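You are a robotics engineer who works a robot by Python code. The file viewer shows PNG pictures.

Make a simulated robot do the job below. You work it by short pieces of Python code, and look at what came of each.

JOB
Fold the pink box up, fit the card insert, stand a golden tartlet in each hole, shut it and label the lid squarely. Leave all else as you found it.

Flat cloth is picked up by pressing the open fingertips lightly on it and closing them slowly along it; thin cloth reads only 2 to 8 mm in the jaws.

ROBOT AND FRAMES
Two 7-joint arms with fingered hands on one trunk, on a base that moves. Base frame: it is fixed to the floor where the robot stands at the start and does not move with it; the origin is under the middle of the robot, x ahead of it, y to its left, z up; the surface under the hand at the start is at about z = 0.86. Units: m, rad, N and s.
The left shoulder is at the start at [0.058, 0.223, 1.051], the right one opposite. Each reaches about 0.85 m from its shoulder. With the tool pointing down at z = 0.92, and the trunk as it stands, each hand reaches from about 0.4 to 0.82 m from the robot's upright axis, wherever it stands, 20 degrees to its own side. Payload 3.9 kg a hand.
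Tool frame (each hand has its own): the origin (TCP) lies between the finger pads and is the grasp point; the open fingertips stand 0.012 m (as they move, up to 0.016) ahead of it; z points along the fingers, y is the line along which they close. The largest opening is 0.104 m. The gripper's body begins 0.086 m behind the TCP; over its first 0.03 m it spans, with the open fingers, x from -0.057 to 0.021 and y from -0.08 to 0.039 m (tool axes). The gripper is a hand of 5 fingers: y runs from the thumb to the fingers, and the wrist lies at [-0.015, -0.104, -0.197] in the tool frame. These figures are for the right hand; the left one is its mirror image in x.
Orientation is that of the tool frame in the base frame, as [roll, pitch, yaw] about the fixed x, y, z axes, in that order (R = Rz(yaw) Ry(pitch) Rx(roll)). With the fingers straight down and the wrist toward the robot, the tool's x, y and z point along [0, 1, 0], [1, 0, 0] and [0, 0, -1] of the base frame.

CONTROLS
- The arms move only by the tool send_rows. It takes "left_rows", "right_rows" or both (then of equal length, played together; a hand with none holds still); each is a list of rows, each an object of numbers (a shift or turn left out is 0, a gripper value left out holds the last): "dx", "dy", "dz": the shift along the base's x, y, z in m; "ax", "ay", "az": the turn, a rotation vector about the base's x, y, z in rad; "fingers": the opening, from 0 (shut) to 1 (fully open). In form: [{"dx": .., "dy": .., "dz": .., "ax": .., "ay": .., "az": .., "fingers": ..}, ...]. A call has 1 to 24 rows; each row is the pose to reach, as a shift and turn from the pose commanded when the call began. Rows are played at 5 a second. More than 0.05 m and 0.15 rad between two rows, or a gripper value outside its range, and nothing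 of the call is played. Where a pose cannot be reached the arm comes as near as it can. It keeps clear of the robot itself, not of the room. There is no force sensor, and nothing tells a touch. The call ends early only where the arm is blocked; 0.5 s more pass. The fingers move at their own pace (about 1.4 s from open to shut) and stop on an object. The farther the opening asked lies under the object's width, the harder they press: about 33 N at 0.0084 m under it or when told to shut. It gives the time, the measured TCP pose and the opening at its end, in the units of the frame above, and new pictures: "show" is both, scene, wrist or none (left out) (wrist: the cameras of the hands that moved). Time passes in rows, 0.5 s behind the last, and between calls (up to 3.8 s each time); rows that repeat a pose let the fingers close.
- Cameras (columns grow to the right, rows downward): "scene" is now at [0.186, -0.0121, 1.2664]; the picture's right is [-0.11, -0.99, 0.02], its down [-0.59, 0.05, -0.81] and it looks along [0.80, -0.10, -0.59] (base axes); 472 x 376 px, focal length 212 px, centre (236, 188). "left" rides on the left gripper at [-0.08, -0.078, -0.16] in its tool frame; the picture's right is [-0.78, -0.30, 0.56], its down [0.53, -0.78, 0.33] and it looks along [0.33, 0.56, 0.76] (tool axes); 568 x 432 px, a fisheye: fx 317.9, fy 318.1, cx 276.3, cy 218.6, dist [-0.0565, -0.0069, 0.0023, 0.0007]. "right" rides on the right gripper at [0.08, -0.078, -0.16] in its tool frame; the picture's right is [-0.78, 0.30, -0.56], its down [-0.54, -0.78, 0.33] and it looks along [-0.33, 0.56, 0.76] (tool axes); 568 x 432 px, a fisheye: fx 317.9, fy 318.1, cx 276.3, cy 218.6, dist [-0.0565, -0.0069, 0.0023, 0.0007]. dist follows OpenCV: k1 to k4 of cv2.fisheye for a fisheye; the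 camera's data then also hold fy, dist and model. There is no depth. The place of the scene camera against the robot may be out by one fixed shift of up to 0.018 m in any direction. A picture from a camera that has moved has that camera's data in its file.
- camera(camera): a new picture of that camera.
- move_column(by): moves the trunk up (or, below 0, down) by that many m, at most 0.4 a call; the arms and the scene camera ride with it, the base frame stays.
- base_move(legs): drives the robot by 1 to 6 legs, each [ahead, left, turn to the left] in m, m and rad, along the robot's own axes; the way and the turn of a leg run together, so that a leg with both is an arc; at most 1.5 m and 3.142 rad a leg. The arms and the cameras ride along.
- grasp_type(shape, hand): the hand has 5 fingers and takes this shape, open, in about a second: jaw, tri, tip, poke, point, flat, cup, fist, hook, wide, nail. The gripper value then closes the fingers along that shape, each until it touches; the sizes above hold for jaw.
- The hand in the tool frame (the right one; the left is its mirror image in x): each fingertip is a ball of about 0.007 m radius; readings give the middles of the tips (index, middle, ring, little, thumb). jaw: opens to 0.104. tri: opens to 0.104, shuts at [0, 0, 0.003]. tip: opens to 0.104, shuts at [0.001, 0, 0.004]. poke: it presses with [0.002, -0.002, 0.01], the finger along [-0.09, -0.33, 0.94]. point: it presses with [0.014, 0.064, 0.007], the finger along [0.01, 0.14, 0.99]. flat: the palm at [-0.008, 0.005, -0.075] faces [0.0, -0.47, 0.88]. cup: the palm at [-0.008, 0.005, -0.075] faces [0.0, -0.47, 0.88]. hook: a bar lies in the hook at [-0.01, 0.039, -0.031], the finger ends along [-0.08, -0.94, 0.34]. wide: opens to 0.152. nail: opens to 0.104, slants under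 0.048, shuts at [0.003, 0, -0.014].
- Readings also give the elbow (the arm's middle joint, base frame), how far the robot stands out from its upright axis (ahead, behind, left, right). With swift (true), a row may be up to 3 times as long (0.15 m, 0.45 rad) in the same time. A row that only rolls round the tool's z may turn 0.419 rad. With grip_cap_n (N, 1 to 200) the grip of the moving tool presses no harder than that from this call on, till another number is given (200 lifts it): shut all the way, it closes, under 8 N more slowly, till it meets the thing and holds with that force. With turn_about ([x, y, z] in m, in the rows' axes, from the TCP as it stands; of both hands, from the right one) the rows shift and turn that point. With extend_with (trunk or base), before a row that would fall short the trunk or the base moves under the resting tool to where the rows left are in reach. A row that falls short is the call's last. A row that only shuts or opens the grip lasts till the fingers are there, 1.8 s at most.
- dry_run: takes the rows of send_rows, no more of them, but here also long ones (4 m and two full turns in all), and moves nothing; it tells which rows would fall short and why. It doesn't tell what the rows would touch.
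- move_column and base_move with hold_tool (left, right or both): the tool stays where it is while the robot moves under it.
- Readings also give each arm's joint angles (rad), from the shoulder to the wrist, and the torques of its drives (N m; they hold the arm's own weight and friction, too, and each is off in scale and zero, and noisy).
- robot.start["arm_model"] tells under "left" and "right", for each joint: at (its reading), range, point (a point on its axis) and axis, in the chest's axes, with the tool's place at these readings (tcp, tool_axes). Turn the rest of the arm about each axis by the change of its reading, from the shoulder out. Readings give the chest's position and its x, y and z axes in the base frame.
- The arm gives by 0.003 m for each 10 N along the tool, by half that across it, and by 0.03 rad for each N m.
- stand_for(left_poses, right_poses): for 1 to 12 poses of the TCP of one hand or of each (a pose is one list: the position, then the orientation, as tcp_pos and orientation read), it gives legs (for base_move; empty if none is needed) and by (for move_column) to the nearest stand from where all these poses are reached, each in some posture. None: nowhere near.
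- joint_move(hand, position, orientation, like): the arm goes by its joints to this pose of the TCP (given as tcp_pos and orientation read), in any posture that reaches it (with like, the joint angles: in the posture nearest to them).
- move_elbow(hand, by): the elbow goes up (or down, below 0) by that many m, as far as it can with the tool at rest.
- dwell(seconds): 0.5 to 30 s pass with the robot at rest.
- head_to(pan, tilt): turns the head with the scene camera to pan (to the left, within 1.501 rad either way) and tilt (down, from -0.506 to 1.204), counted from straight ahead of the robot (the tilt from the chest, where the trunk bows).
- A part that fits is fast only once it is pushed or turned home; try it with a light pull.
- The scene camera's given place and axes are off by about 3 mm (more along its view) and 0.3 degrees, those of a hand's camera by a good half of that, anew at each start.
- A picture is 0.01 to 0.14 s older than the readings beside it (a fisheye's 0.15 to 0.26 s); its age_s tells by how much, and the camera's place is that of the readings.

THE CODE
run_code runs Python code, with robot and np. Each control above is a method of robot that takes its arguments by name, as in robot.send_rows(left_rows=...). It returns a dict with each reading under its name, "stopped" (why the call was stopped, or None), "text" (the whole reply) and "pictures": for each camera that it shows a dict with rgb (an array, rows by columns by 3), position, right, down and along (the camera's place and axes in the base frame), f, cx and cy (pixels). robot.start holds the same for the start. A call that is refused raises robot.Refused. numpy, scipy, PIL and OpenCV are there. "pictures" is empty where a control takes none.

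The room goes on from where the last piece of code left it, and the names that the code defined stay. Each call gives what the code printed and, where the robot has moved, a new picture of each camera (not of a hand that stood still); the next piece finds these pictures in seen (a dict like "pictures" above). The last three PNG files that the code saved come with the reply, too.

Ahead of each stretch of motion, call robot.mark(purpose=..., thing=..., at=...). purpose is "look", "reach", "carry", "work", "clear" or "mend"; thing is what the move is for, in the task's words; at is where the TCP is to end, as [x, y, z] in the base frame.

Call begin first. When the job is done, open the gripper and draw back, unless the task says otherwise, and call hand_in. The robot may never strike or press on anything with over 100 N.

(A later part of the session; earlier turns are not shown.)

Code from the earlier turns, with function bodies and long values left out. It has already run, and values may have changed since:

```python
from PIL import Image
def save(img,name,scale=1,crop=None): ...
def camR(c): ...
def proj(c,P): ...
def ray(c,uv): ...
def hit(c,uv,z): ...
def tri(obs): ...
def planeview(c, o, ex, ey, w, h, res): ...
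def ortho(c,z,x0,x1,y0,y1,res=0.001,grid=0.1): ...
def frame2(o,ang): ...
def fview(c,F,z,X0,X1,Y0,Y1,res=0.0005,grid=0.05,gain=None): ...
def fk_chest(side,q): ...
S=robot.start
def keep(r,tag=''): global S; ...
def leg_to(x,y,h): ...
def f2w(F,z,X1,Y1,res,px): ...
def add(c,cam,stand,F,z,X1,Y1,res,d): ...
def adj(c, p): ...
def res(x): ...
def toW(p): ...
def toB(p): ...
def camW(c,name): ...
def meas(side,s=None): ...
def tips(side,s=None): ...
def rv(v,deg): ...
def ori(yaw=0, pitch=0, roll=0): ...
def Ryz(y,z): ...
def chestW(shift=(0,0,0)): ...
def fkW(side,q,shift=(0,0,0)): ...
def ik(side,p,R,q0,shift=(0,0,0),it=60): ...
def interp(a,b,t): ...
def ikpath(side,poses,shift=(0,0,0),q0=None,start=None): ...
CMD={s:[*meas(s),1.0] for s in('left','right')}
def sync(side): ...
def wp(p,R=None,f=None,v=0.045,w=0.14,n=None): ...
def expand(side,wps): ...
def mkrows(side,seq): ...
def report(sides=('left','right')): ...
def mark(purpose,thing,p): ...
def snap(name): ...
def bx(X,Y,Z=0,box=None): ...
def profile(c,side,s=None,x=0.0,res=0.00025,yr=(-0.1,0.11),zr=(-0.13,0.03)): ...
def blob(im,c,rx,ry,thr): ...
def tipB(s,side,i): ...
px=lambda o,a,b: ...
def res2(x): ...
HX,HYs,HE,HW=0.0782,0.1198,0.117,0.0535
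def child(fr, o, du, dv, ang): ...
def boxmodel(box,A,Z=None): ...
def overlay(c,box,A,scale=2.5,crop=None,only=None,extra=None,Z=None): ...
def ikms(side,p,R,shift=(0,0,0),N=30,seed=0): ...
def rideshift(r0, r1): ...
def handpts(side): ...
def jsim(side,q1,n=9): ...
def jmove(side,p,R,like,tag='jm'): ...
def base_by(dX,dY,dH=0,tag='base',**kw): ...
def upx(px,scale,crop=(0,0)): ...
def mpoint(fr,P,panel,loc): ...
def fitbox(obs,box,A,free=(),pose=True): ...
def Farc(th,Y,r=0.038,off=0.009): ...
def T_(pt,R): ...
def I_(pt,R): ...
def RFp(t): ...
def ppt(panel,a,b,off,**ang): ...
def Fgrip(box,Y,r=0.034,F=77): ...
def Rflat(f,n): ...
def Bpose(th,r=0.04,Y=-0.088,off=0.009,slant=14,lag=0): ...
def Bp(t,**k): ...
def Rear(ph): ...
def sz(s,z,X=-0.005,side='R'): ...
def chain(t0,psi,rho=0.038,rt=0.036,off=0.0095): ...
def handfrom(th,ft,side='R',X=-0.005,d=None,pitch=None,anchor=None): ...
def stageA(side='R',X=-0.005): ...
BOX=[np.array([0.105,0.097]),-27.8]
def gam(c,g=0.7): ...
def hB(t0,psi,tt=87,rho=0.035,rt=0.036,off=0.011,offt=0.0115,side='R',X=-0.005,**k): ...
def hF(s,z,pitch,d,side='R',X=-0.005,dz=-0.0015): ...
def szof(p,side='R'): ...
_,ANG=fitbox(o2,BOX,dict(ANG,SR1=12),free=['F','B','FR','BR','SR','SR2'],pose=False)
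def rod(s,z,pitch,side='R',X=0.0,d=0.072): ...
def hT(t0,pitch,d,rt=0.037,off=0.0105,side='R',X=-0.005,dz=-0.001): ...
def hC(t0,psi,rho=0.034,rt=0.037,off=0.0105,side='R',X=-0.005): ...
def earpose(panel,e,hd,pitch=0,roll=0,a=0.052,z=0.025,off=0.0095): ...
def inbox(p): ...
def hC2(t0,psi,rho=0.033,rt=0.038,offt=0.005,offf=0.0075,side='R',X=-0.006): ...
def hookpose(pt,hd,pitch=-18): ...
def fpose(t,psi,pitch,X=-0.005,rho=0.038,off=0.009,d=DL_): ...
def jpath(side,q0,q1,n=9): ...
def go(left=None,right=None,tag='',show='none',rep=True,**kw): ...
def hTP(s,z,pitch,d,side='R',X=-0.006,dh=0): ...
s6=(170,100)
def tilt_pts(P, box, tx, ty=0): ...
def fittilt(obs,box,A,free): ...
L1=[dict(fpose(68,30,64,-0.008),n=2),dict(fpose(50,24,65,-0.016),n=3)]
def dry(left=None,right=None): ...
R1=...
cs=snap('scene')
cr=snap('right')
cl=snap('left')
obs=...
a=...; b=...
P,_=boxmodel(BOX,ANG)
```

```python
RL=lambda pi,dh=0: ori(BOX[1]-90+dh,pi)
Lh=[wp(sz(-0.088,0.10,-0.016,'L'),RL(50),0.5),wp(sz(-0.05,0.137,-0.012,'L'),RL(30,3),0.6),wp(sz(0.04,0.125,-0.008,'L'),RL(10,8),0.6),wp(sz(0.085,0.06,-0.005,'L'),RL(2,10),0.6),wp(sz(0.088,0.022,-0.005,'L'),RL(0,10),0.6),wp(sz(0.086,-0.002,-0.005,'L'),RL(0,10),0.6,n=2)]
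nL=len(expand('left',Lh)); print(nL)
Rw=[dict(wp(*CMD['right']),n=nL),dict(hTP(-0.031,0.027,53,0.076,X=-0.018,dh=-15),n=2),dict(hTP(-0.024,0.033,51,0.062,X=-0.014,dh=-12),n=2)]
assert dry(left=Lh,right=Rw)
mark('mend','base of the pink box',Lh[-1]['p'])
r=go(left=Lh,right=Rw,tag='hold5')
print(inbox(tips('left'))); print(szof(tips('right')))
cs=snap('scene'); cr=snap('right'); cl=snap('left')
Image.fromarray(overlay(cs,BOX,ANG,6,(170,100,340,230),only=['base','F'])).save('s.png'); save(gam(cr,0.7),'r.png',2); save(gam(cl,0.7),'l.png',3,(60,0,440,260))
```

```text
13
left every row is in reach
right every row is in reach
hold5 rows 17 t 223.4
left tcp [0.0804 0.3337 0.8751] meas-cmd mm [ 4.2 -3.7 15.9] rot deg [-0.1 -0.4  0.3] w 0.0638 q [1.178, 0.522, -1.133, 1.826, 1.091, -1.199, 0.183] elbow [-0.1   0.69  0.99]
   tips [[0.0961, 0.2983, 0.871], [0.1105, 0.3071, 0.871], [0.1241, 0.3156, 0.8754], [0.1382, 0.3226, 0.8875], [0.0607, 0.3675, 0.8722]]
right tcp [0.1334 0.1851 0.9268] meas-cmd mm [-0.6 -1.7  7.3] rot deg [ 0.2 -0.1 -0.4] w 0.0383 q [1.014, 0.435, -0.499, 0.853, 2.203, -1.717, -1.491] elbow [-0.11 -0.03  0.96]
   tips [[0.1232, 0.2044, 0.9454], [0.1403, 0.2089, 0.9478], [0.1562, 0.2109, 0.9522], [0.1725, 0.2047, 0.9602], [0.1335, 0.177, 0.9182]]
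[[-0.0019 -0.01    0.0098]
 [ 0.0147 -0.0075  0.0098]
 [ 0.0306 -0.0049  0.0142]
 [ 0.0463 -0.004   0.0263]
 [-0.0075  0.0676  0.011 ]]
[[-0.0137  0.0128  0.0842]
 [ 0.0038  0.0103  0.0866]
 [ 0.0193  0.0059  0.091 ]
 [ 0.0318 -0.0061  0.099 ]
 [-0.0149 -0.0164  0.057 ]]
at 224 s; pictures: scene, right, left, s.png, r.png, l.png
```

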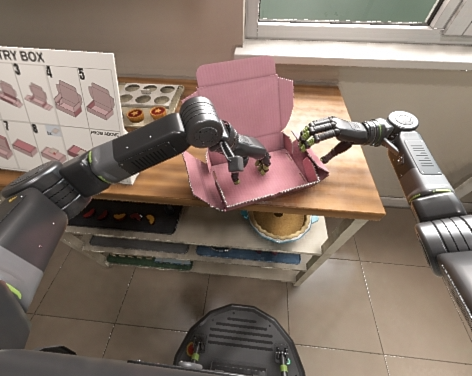

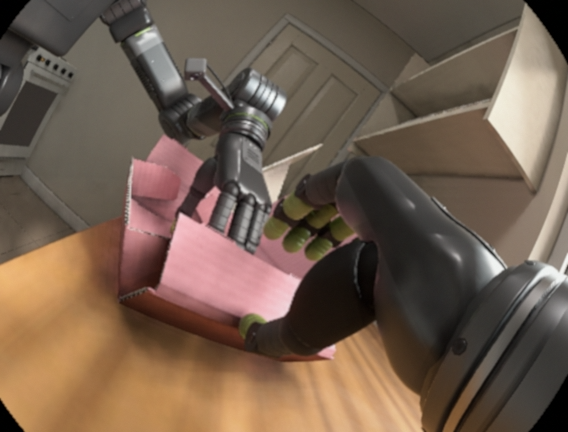

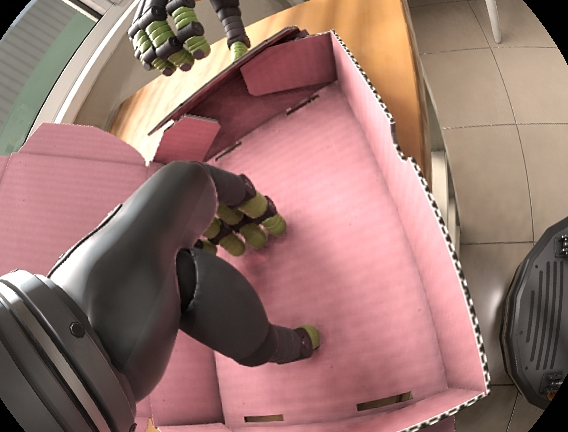

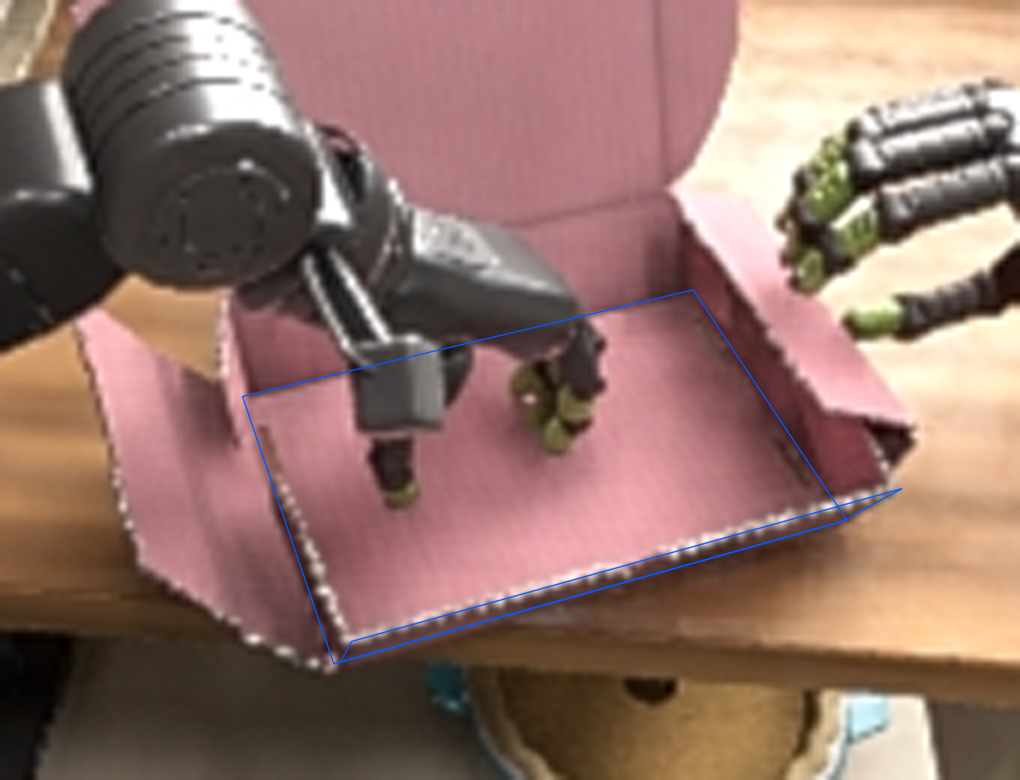

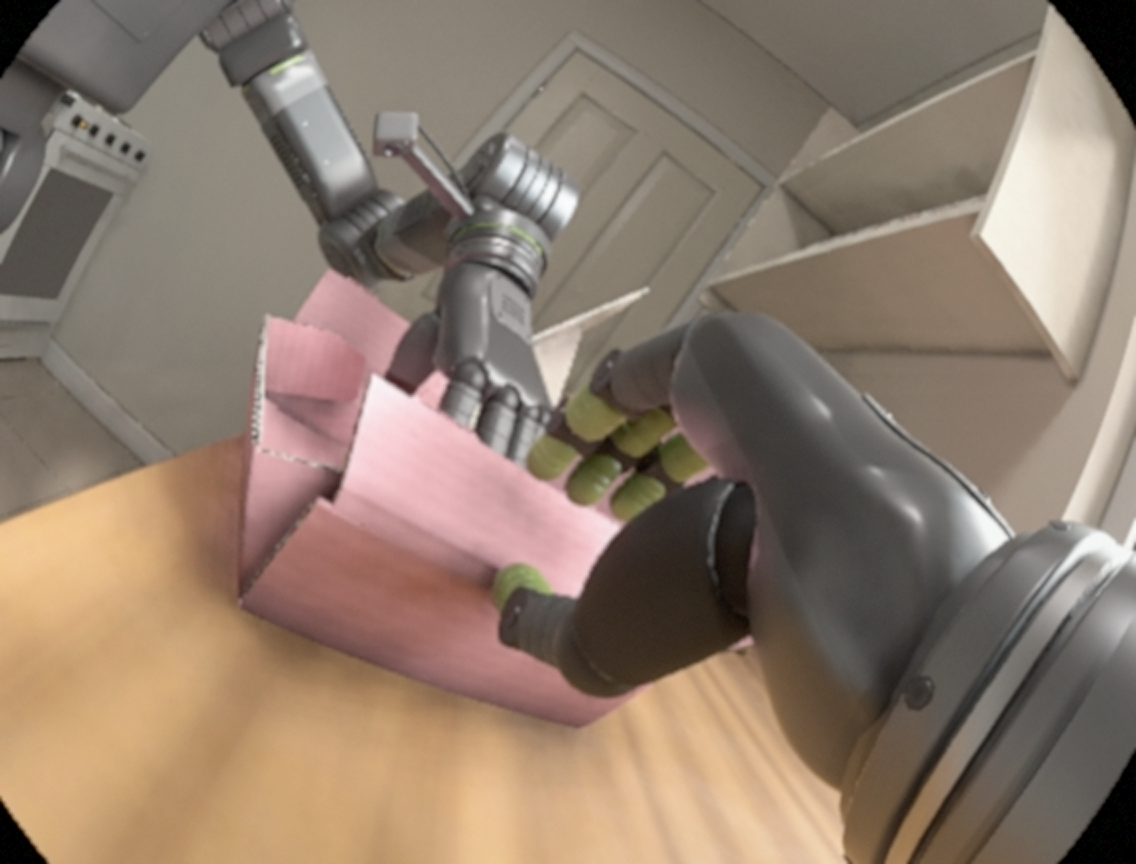

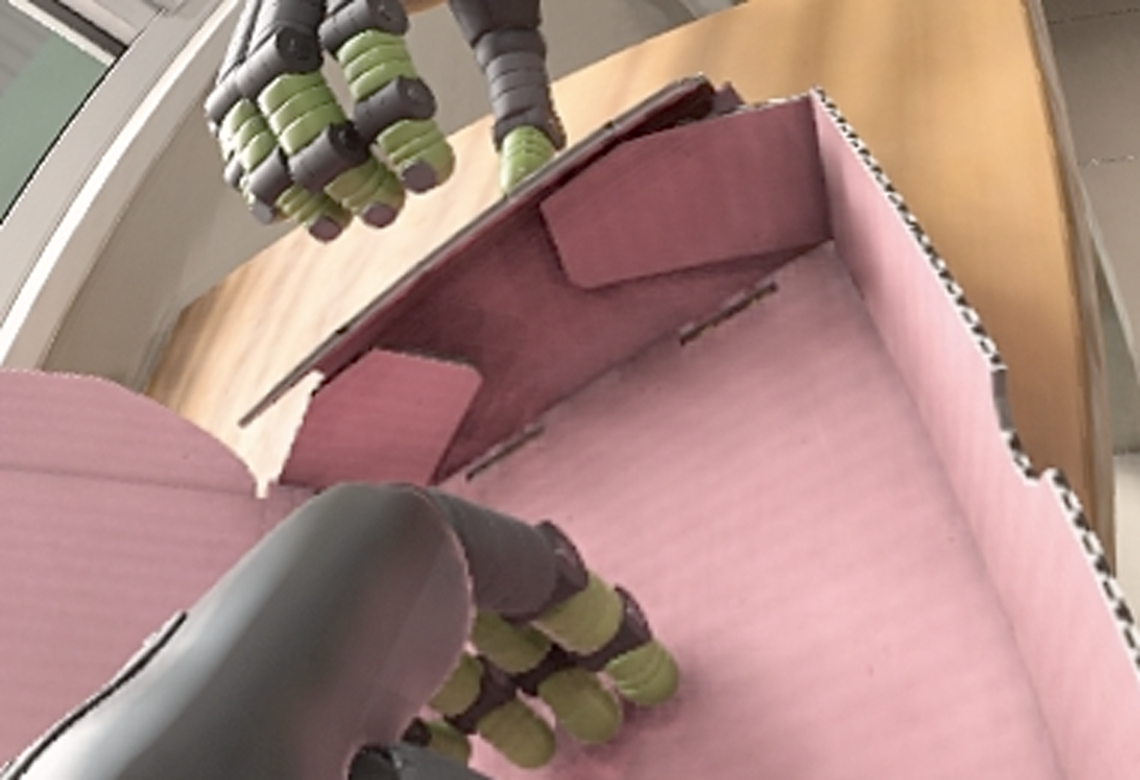

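```python
def hAct(side,s,z,pitch,X=-0.008,dh=0,which=4):
    sd='R' if side=='right' else 'L'
    R=ori(BOX[1]+(90 if sd=='R' else -90)+dh,pitch); t=np.array(S[side+'_fingertips'][which])
    return wp(sz(s,z-0.001,X,sd)-R@t,R,CMD[side][2])
print(S['right_fingertips'])
Rp=[dict(hAct('right',-0.018,0.048,44,-0.013,-10),n=2),dict(hAct('right',-0.017,0.042,28,-0.011,-7),n=3),dict(hAct('right',-0.019,0.037,13,-0.010,-5),n=3)]
for w in Rp: print(szof(w['p']+np.array(S['right_fingertips'])[:2]@w['R'].T).round(3).tolist())
assert dry(right=Rp)
mark('mend','right ears of the pink box',Rp[-1]['p'])
r=go(right=Rp,tag='pin2')
print(szof(tips('right')))
cs=snap('scene'); cr=snap('right'); cl=snap('left')
Image.fromarray(overlay(cs,BOX,dict(ANG,F=90),6,(170,100,340,230),only=['base','F'])).save('s.png'); save(gam(cr,0.7),'r.png',2); save(gam(cl,0.7),'l.png',3,(60,0,440,260))
```

```text
[[0.0065, 0.0276, 0.0045], [-0.0112, 0.0302, 0.0041], [-0.0272, 0.033, 0.0006], [-0.0421, 0.0335, -0.0115], [0.0015, -0.0117, -0.0008]]
[[-0.012, 0.014, 0.07], [0.005, 0.013, 0.073]]
[[-0.011, 0.021, 0.055], [0.006, 0.02, 0.056]]
[[-0.012, 0.021, 0.04], [0.006, 0.022, 0.041]]
right every row is in reach
pin2 rows 8 t 228.4
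right tcp [0.1331 0.1919 0.9109] meas-cmd mm [-3.8  3.9 11.8] rot deg [ 2.2 -1.   0.2] w 0.0458 q [1.189, 0.457, -0.742, 1.077, 1.812, -1.707, -1.36] elbow [-0.09 -0.03  1.  ]
   tips [[0.1178, 0.2214, 0.9149], [0.1331, 0.2266, 0.9157], [0.1489, 0.2291, 0.9208], [0.1634, 0.2329, 0.9318], [0.1408, 0.1656, 0.9006]]
[[-0.012   0.0306  0.0537]
 [ 0.0042  0.0294  0.0545]
 [ 0.0196  0.0255  0.0596]
 [ 0.0344  0.0233  0.0706]
 [-0.0127 -0.0297  0.0394]]
at 228 s; pictures: scene, right, s.png, r.png, l.png
```

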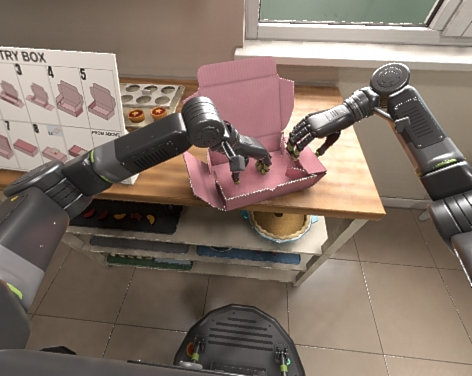

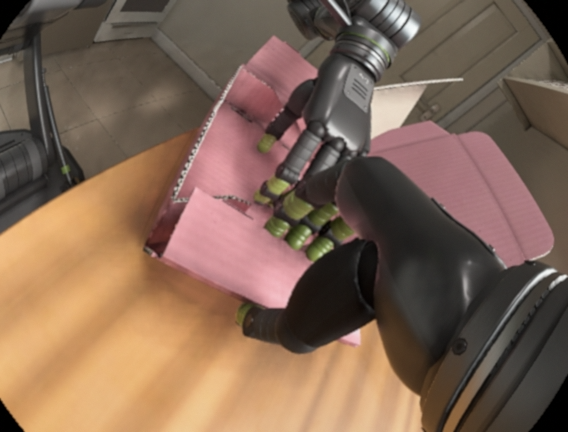

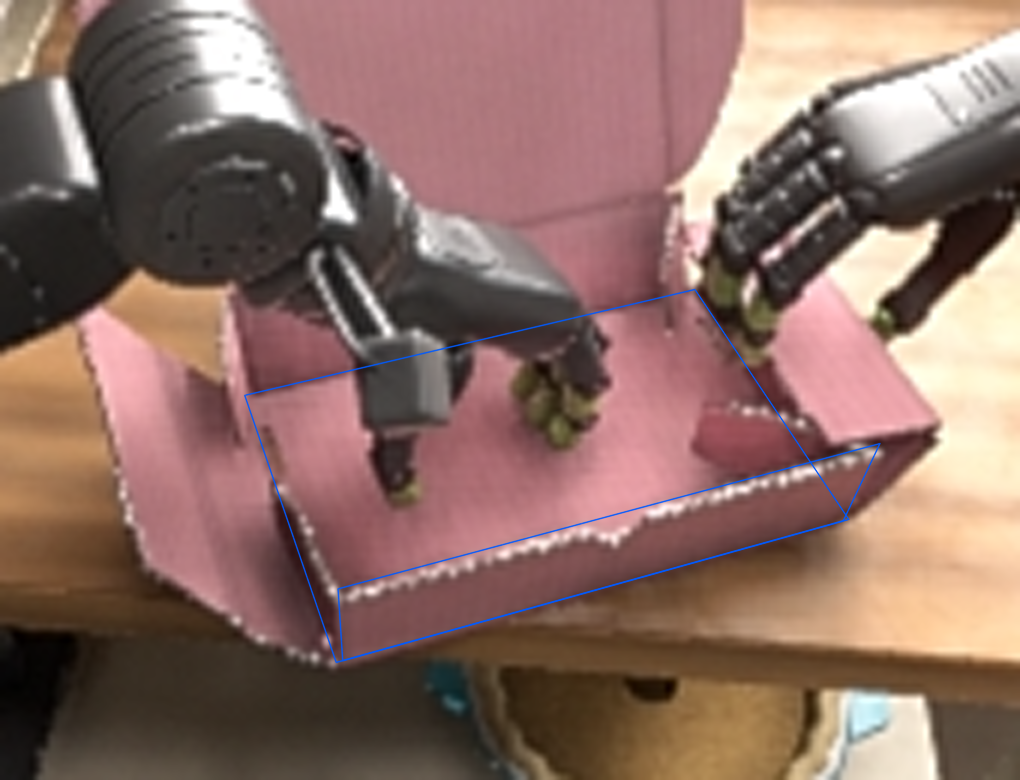

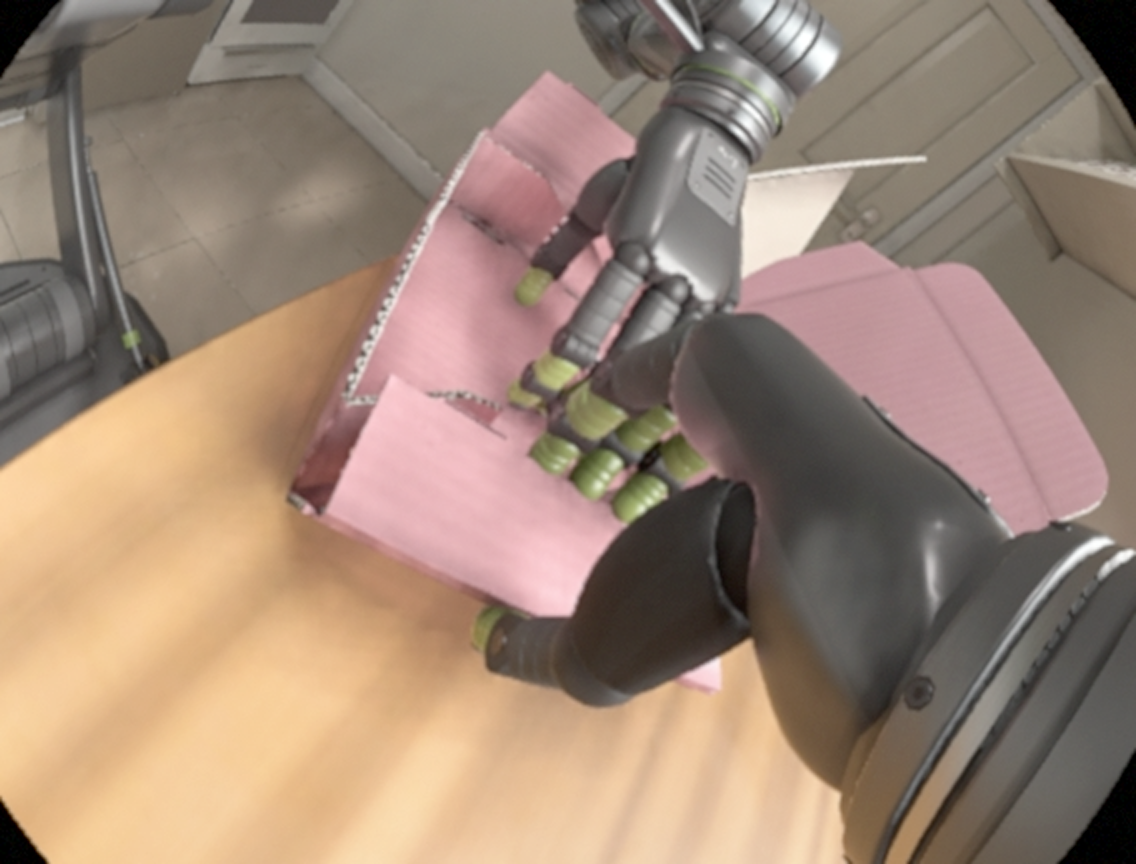

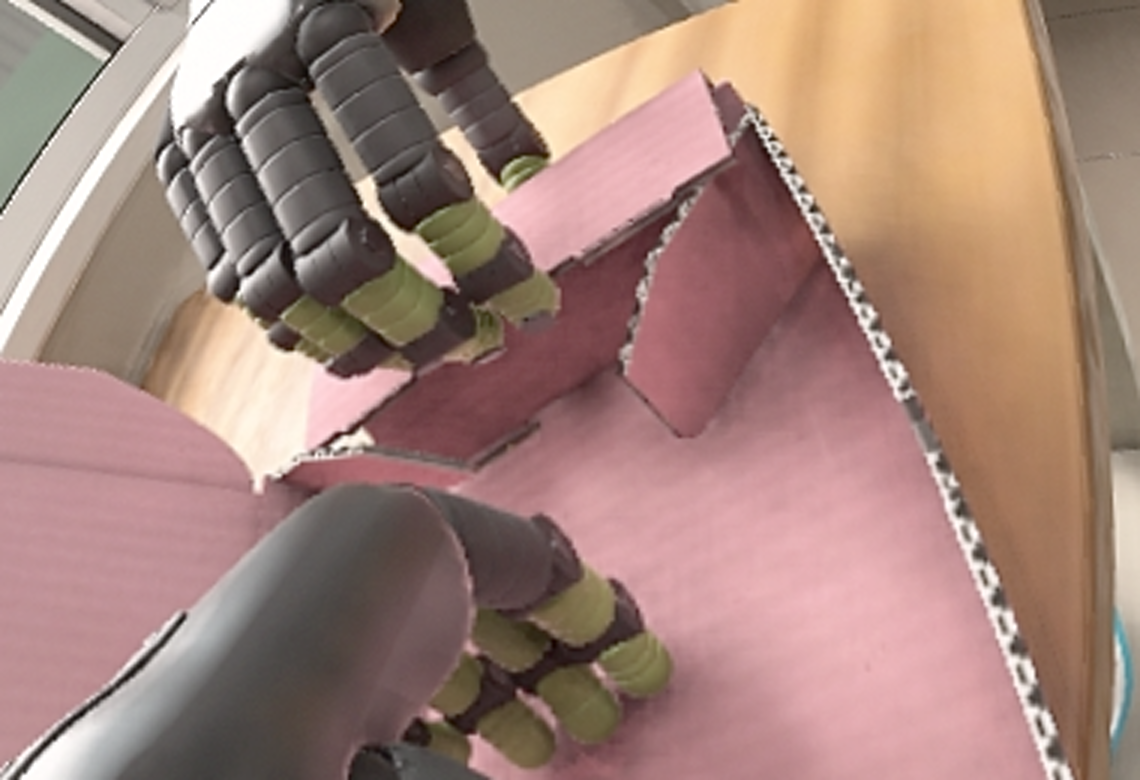

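```python
d0=CMD['right'][2]*0.105+0.0135; print(d0)
Rp=[dict(hTP(-0.036,0.033,55,d0,X=-0.016,dh=-15),n=4),dict(hTP(-0.035,0.034,55,d0,X=-0.016,dh=-15),n=1),dict(hTP(-0.023,0.037,52,d0,X=-0.014,dh=-12),n=1),dict(hTP(-0.013,0.037,47,d0,X=-0.012,dh=-9),n=1),dict(hTP(-0.006,0.033,42,d0,X=-0.011,dh=-7),n=2)]
for w in Rp: w['f']=CMD['right'][2]
assert dry(right=Rp)
r=go(right=Rp,tag='pin3')
print(szof(tips('right')))
cs=snap('scene'); cr=snap('right'); cl=snap('left')
Image.fromarray(overlay(cs,BOX,dict(ANG),6,(170,100,340,230),only=['base','F'])).save('s.png'); save(gam(cr,0.7),'r.png',2); save(gam(cl,0.7),'l.png',3,(60,0,440,260))
```

```text
0.062
right every row is in reach
pin3 rows 11 t 231.1
right tcp [0.1271 0.2022 0.9257] meas-cmd mm [-0.2 -5.8  9.2] rot deg [-0.2 -0.5  0.2] w 0.0489 q [1.075, 0.408, -0.562, 0.902, 2.086, -1.744, -1.452] elbow [-0.1  -0.02  0.97]
   tips [[0.1135, 0.2269, 0.9446], [0.1292, 0.2336, 0.9457], [0.1463, 0.2319, 0.9463], [0.1625, 0.2306, 0.9568], [0.1316, 0.1829, 0.9047]]
[[-0.0138  0.0373  0.0834]
 [ 0.0033  0.0373  0.0845]
 [ 0.0183  0.0291  0.0851]
 [ 0.0327  0.0216  0.0956]
 [-0.0143 -0.0103  0.0435]]
at 231 s; pictures: scene, right, s.png, r.png, l.png
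```

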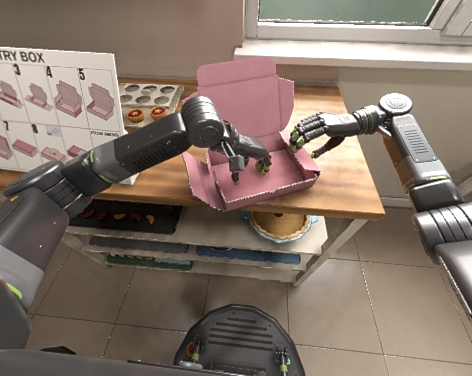

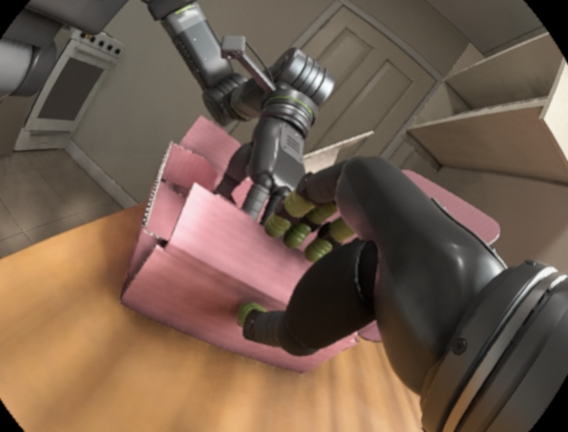

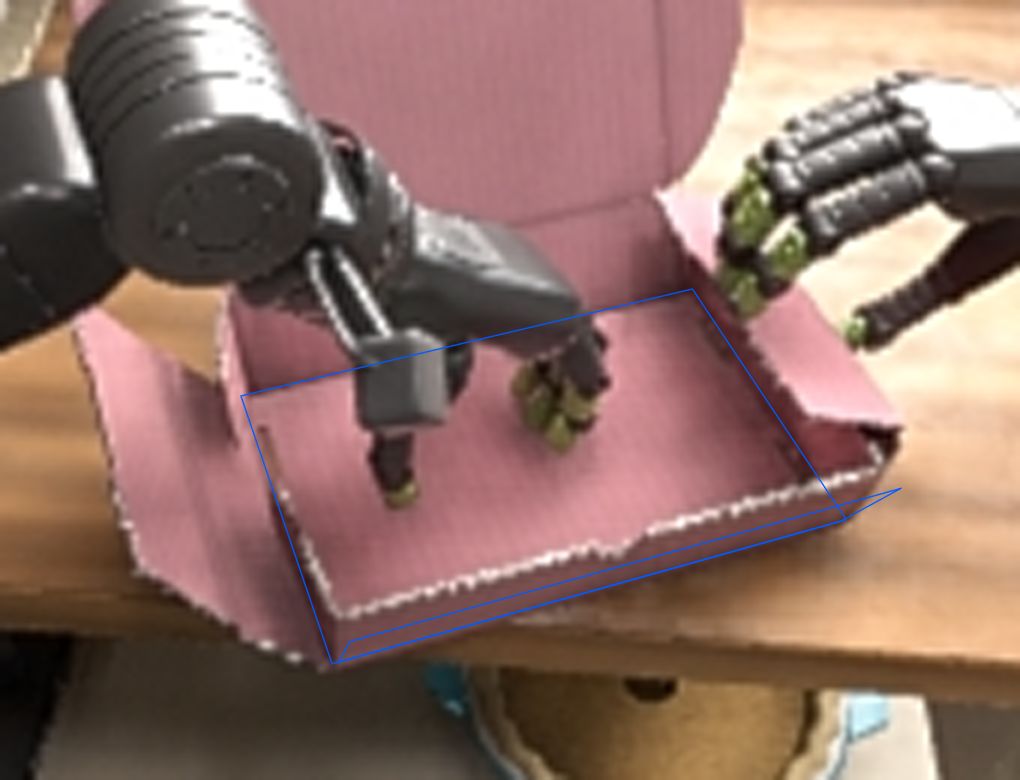

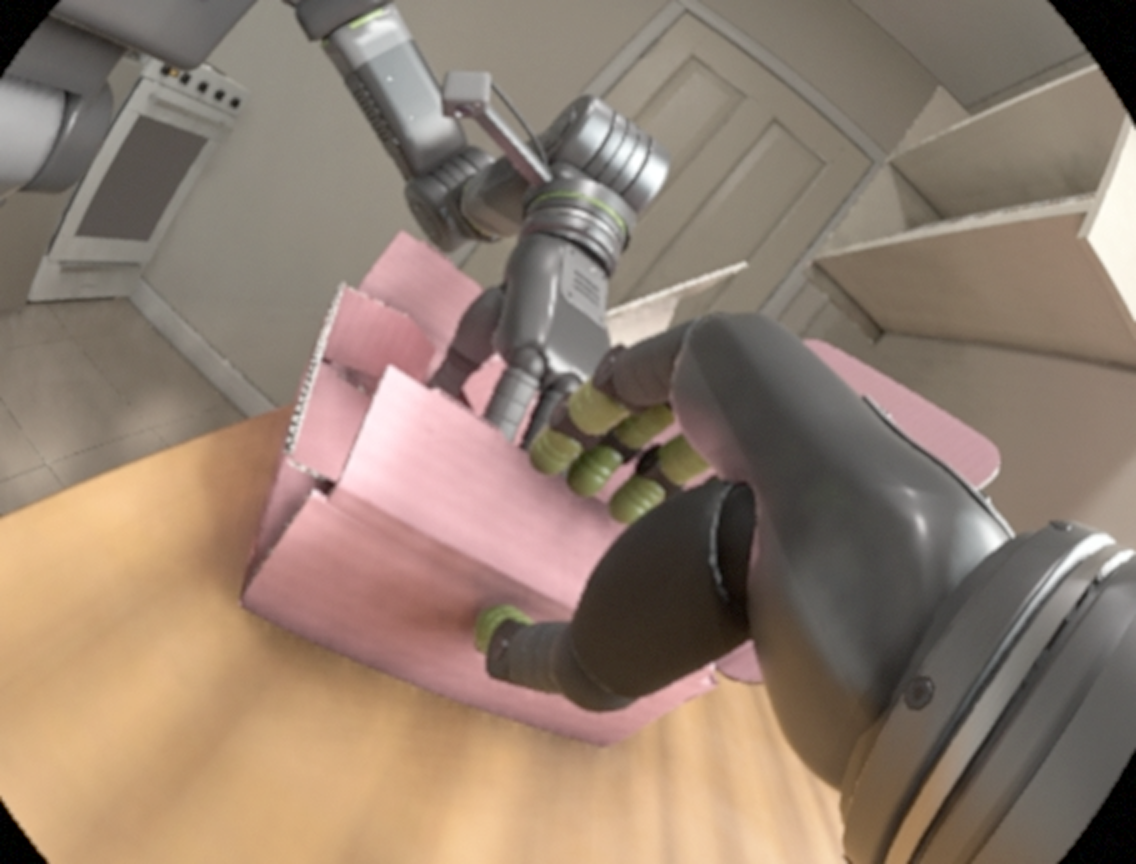

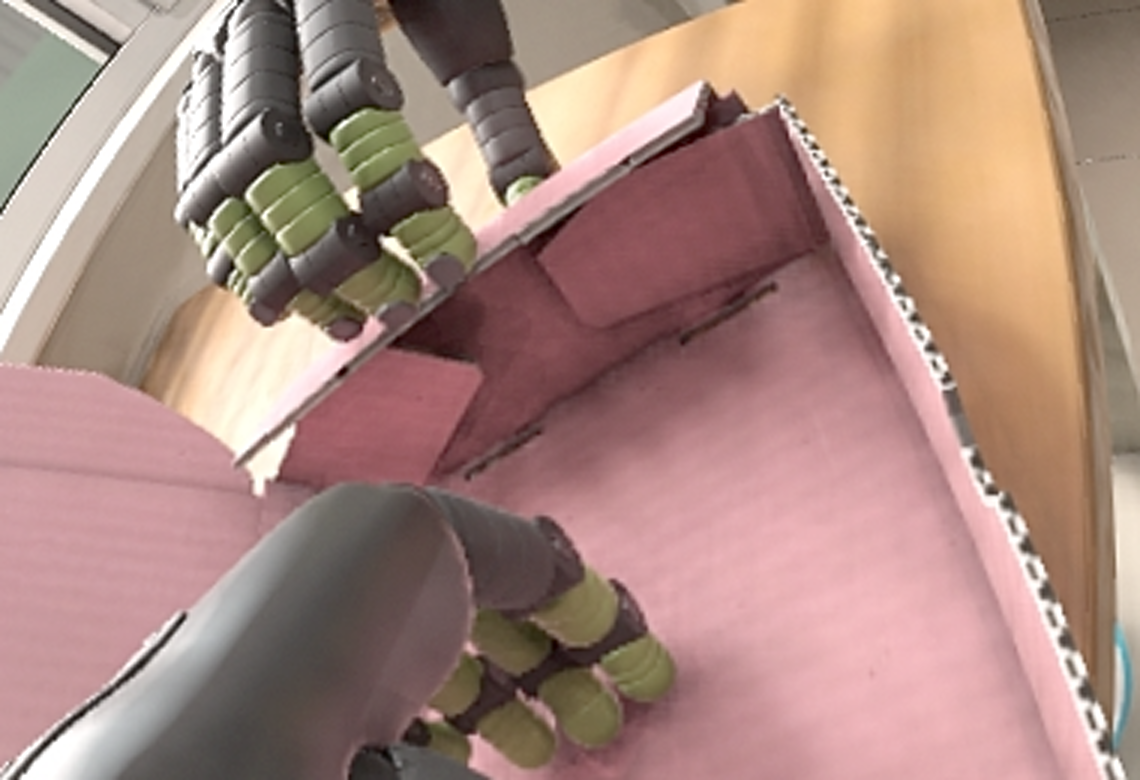

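```python
Rp=[dict(hTP(-0.002,0.024,39,d0,X=-0.011,dh=-6),n=2),dict(hTP(-0.003,0.016,37,d0,X=-0.011,dh=-6),n=1),dict(hTP(-0.006,0.009,36,d0,X=-0.011,dh=-6),n=2)]
for w in Rp: w['f']=CMD['right'][2]
assert dry(right=Rp)
r=go(right=Rp,tag='pin4')
print(szof(tips('right')))
cs=snap('scene'); cr=snap('right'); cl=snap('left')
Image.fromarray(overlay(cs,BOX,dict(ANG,F=90),6,(170,100,340,230),only=['base','F'])).save('s.png'); save(gam(cr,0.7),'r.png',2); save(gam(cl,0.7),'l.png',2.5)
```

```text
right every row is in reach
pin4 rows 5 t 232.7
right tcp [0.1252 0.2085 0.8993] meas-cmd mm [-1.1 -1.6  9. ] rot deg [-0.  -0.3  0.4] w 0.0451 q [1.08, 0.415, -0.646, 0.92, 2.042, -1.712, -1.482] elbow [-0.1  -0.02  0.97]
   tips [[0.1118, 0.2322, 0.9126], [0.1281, 0.2355, 0.9137], [0.1432, 0.2404, 0.9175], [0.1591, 0.2405, 0.9285], [0.1306, 0.1873, 0.8779]]
[[-0.0133  0.0429  0.0514]
 [ 0.003   0.0396  0.0525]
 [ 0.0188  0.0382  0.0563]
 [ 0.0335  0.032   0.0673]
 [-0.0136 -0.0058  0.0167]]
at 233 s; pictures: scene, right, s.png, r.png, l.png
```

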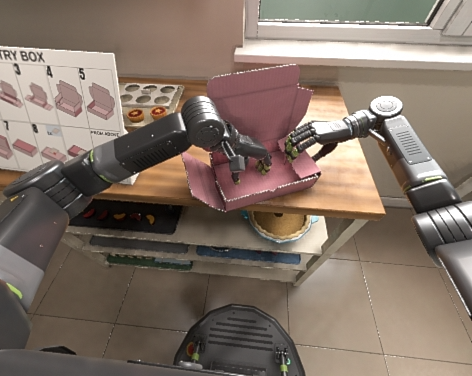

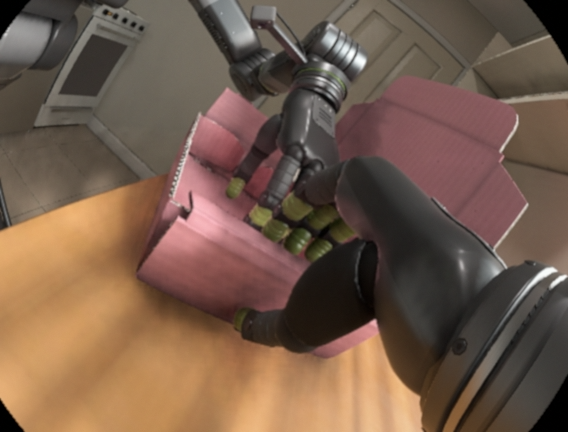

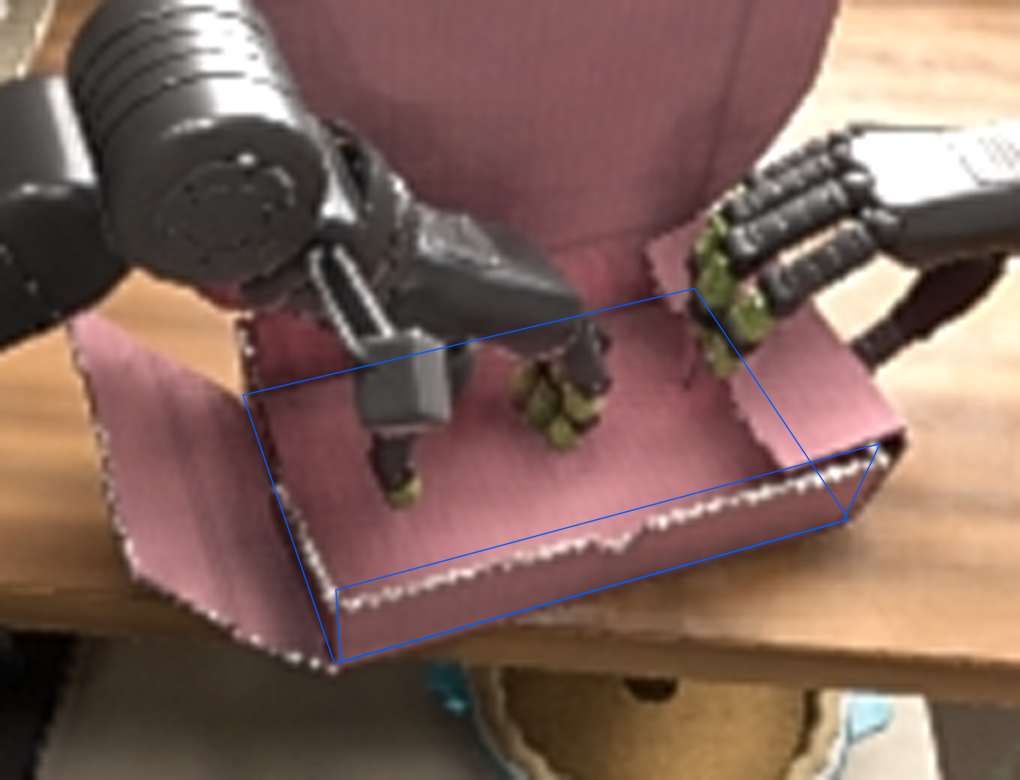

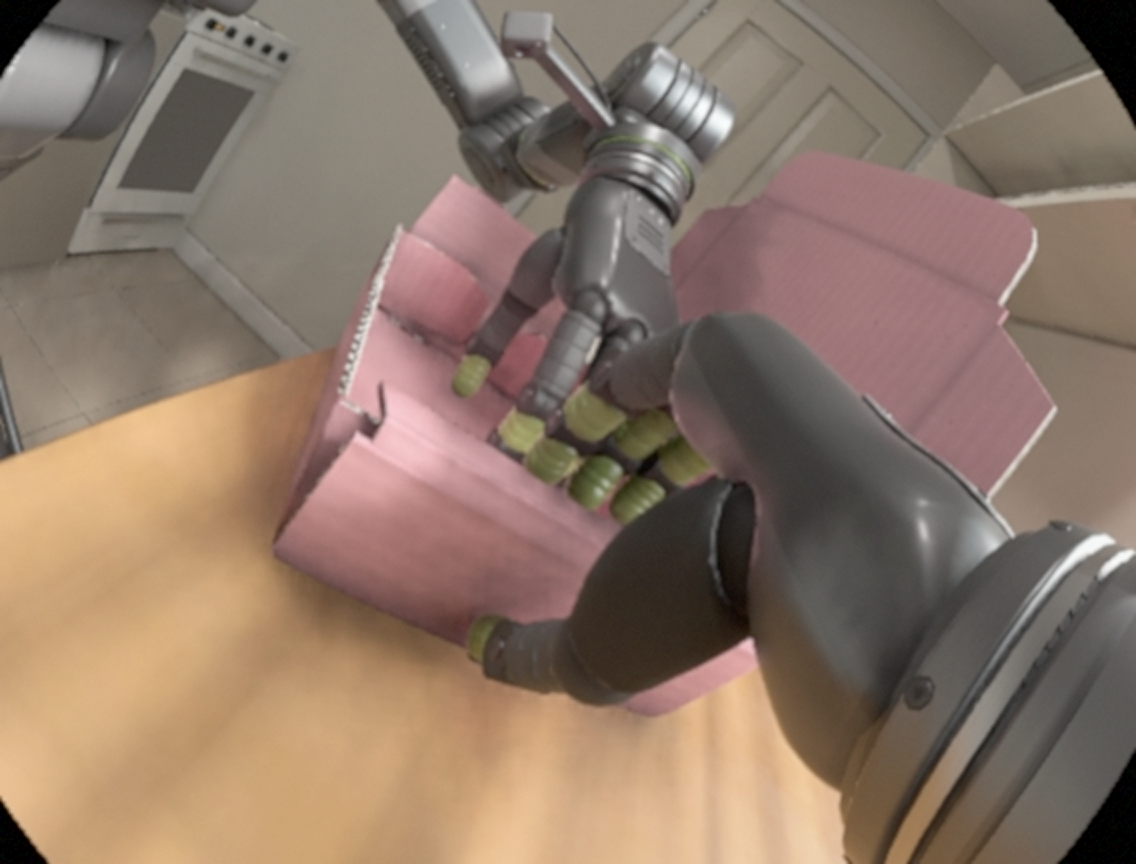

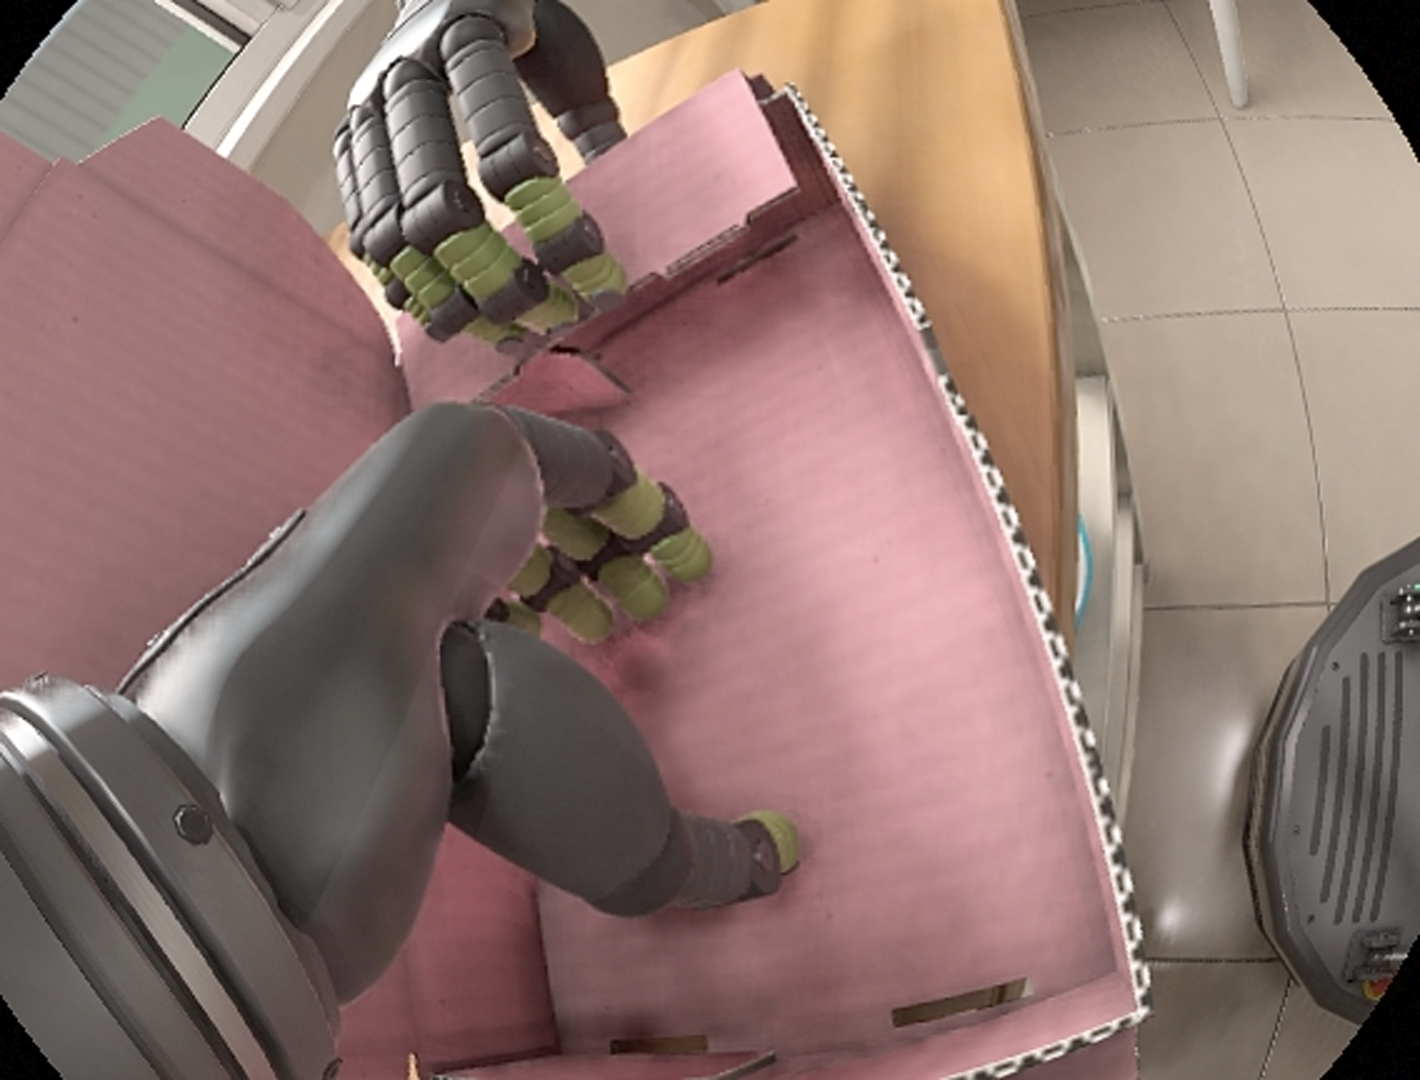

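```python
import time
report()
cs=snap('scene'); cl=snap('left'); cr=snap('right')
save(cs,'s.png',2.5); save(cl,'l.png',2); save(cr,'r.png',2)
```

```text
left tcp [0.08   0.3342 0.8749] meas-cmd mm [ 3.8 -3.1 15.7] rot deg [ 0.  -0.2 -0.1] w 0.0621 q [1.18, 0.518, -1.133, 1.822, 1.096, -1.203, 0.182] elbow [-0.1   0.69  1.  ]
   tips [[0.0975, 0.2979, 0.8707], [0.1093, 0.3088, 0.8719], [0.1236, 0.3159, 0.8749], [0.1378, 0.3227, 0.8871], [0.059, 0.3682, 0.8713]]
right tcp [0.1252 0.2085 0.8993] meas-cmd mm [-1.1 -1.6  9. ] rot deg [-0.  -0.3  0.4] w 0.0451 q [1.08, 0.415, -0.646, 0.92, 2.042, -1.712, -1.482] elbow [-0.1  -0.02  0.97]
   tips [[0.1118, 0.2322, 0.9126], [0.1281, 0.2355, 0.9137], [0.1432, 0.2404, 0.9175], [0.1591, 0.2405, 0.9285], [0.1306, 0.1873, 0.8779]]
at 233 s; pictures: s.png, l.png, r.png
```

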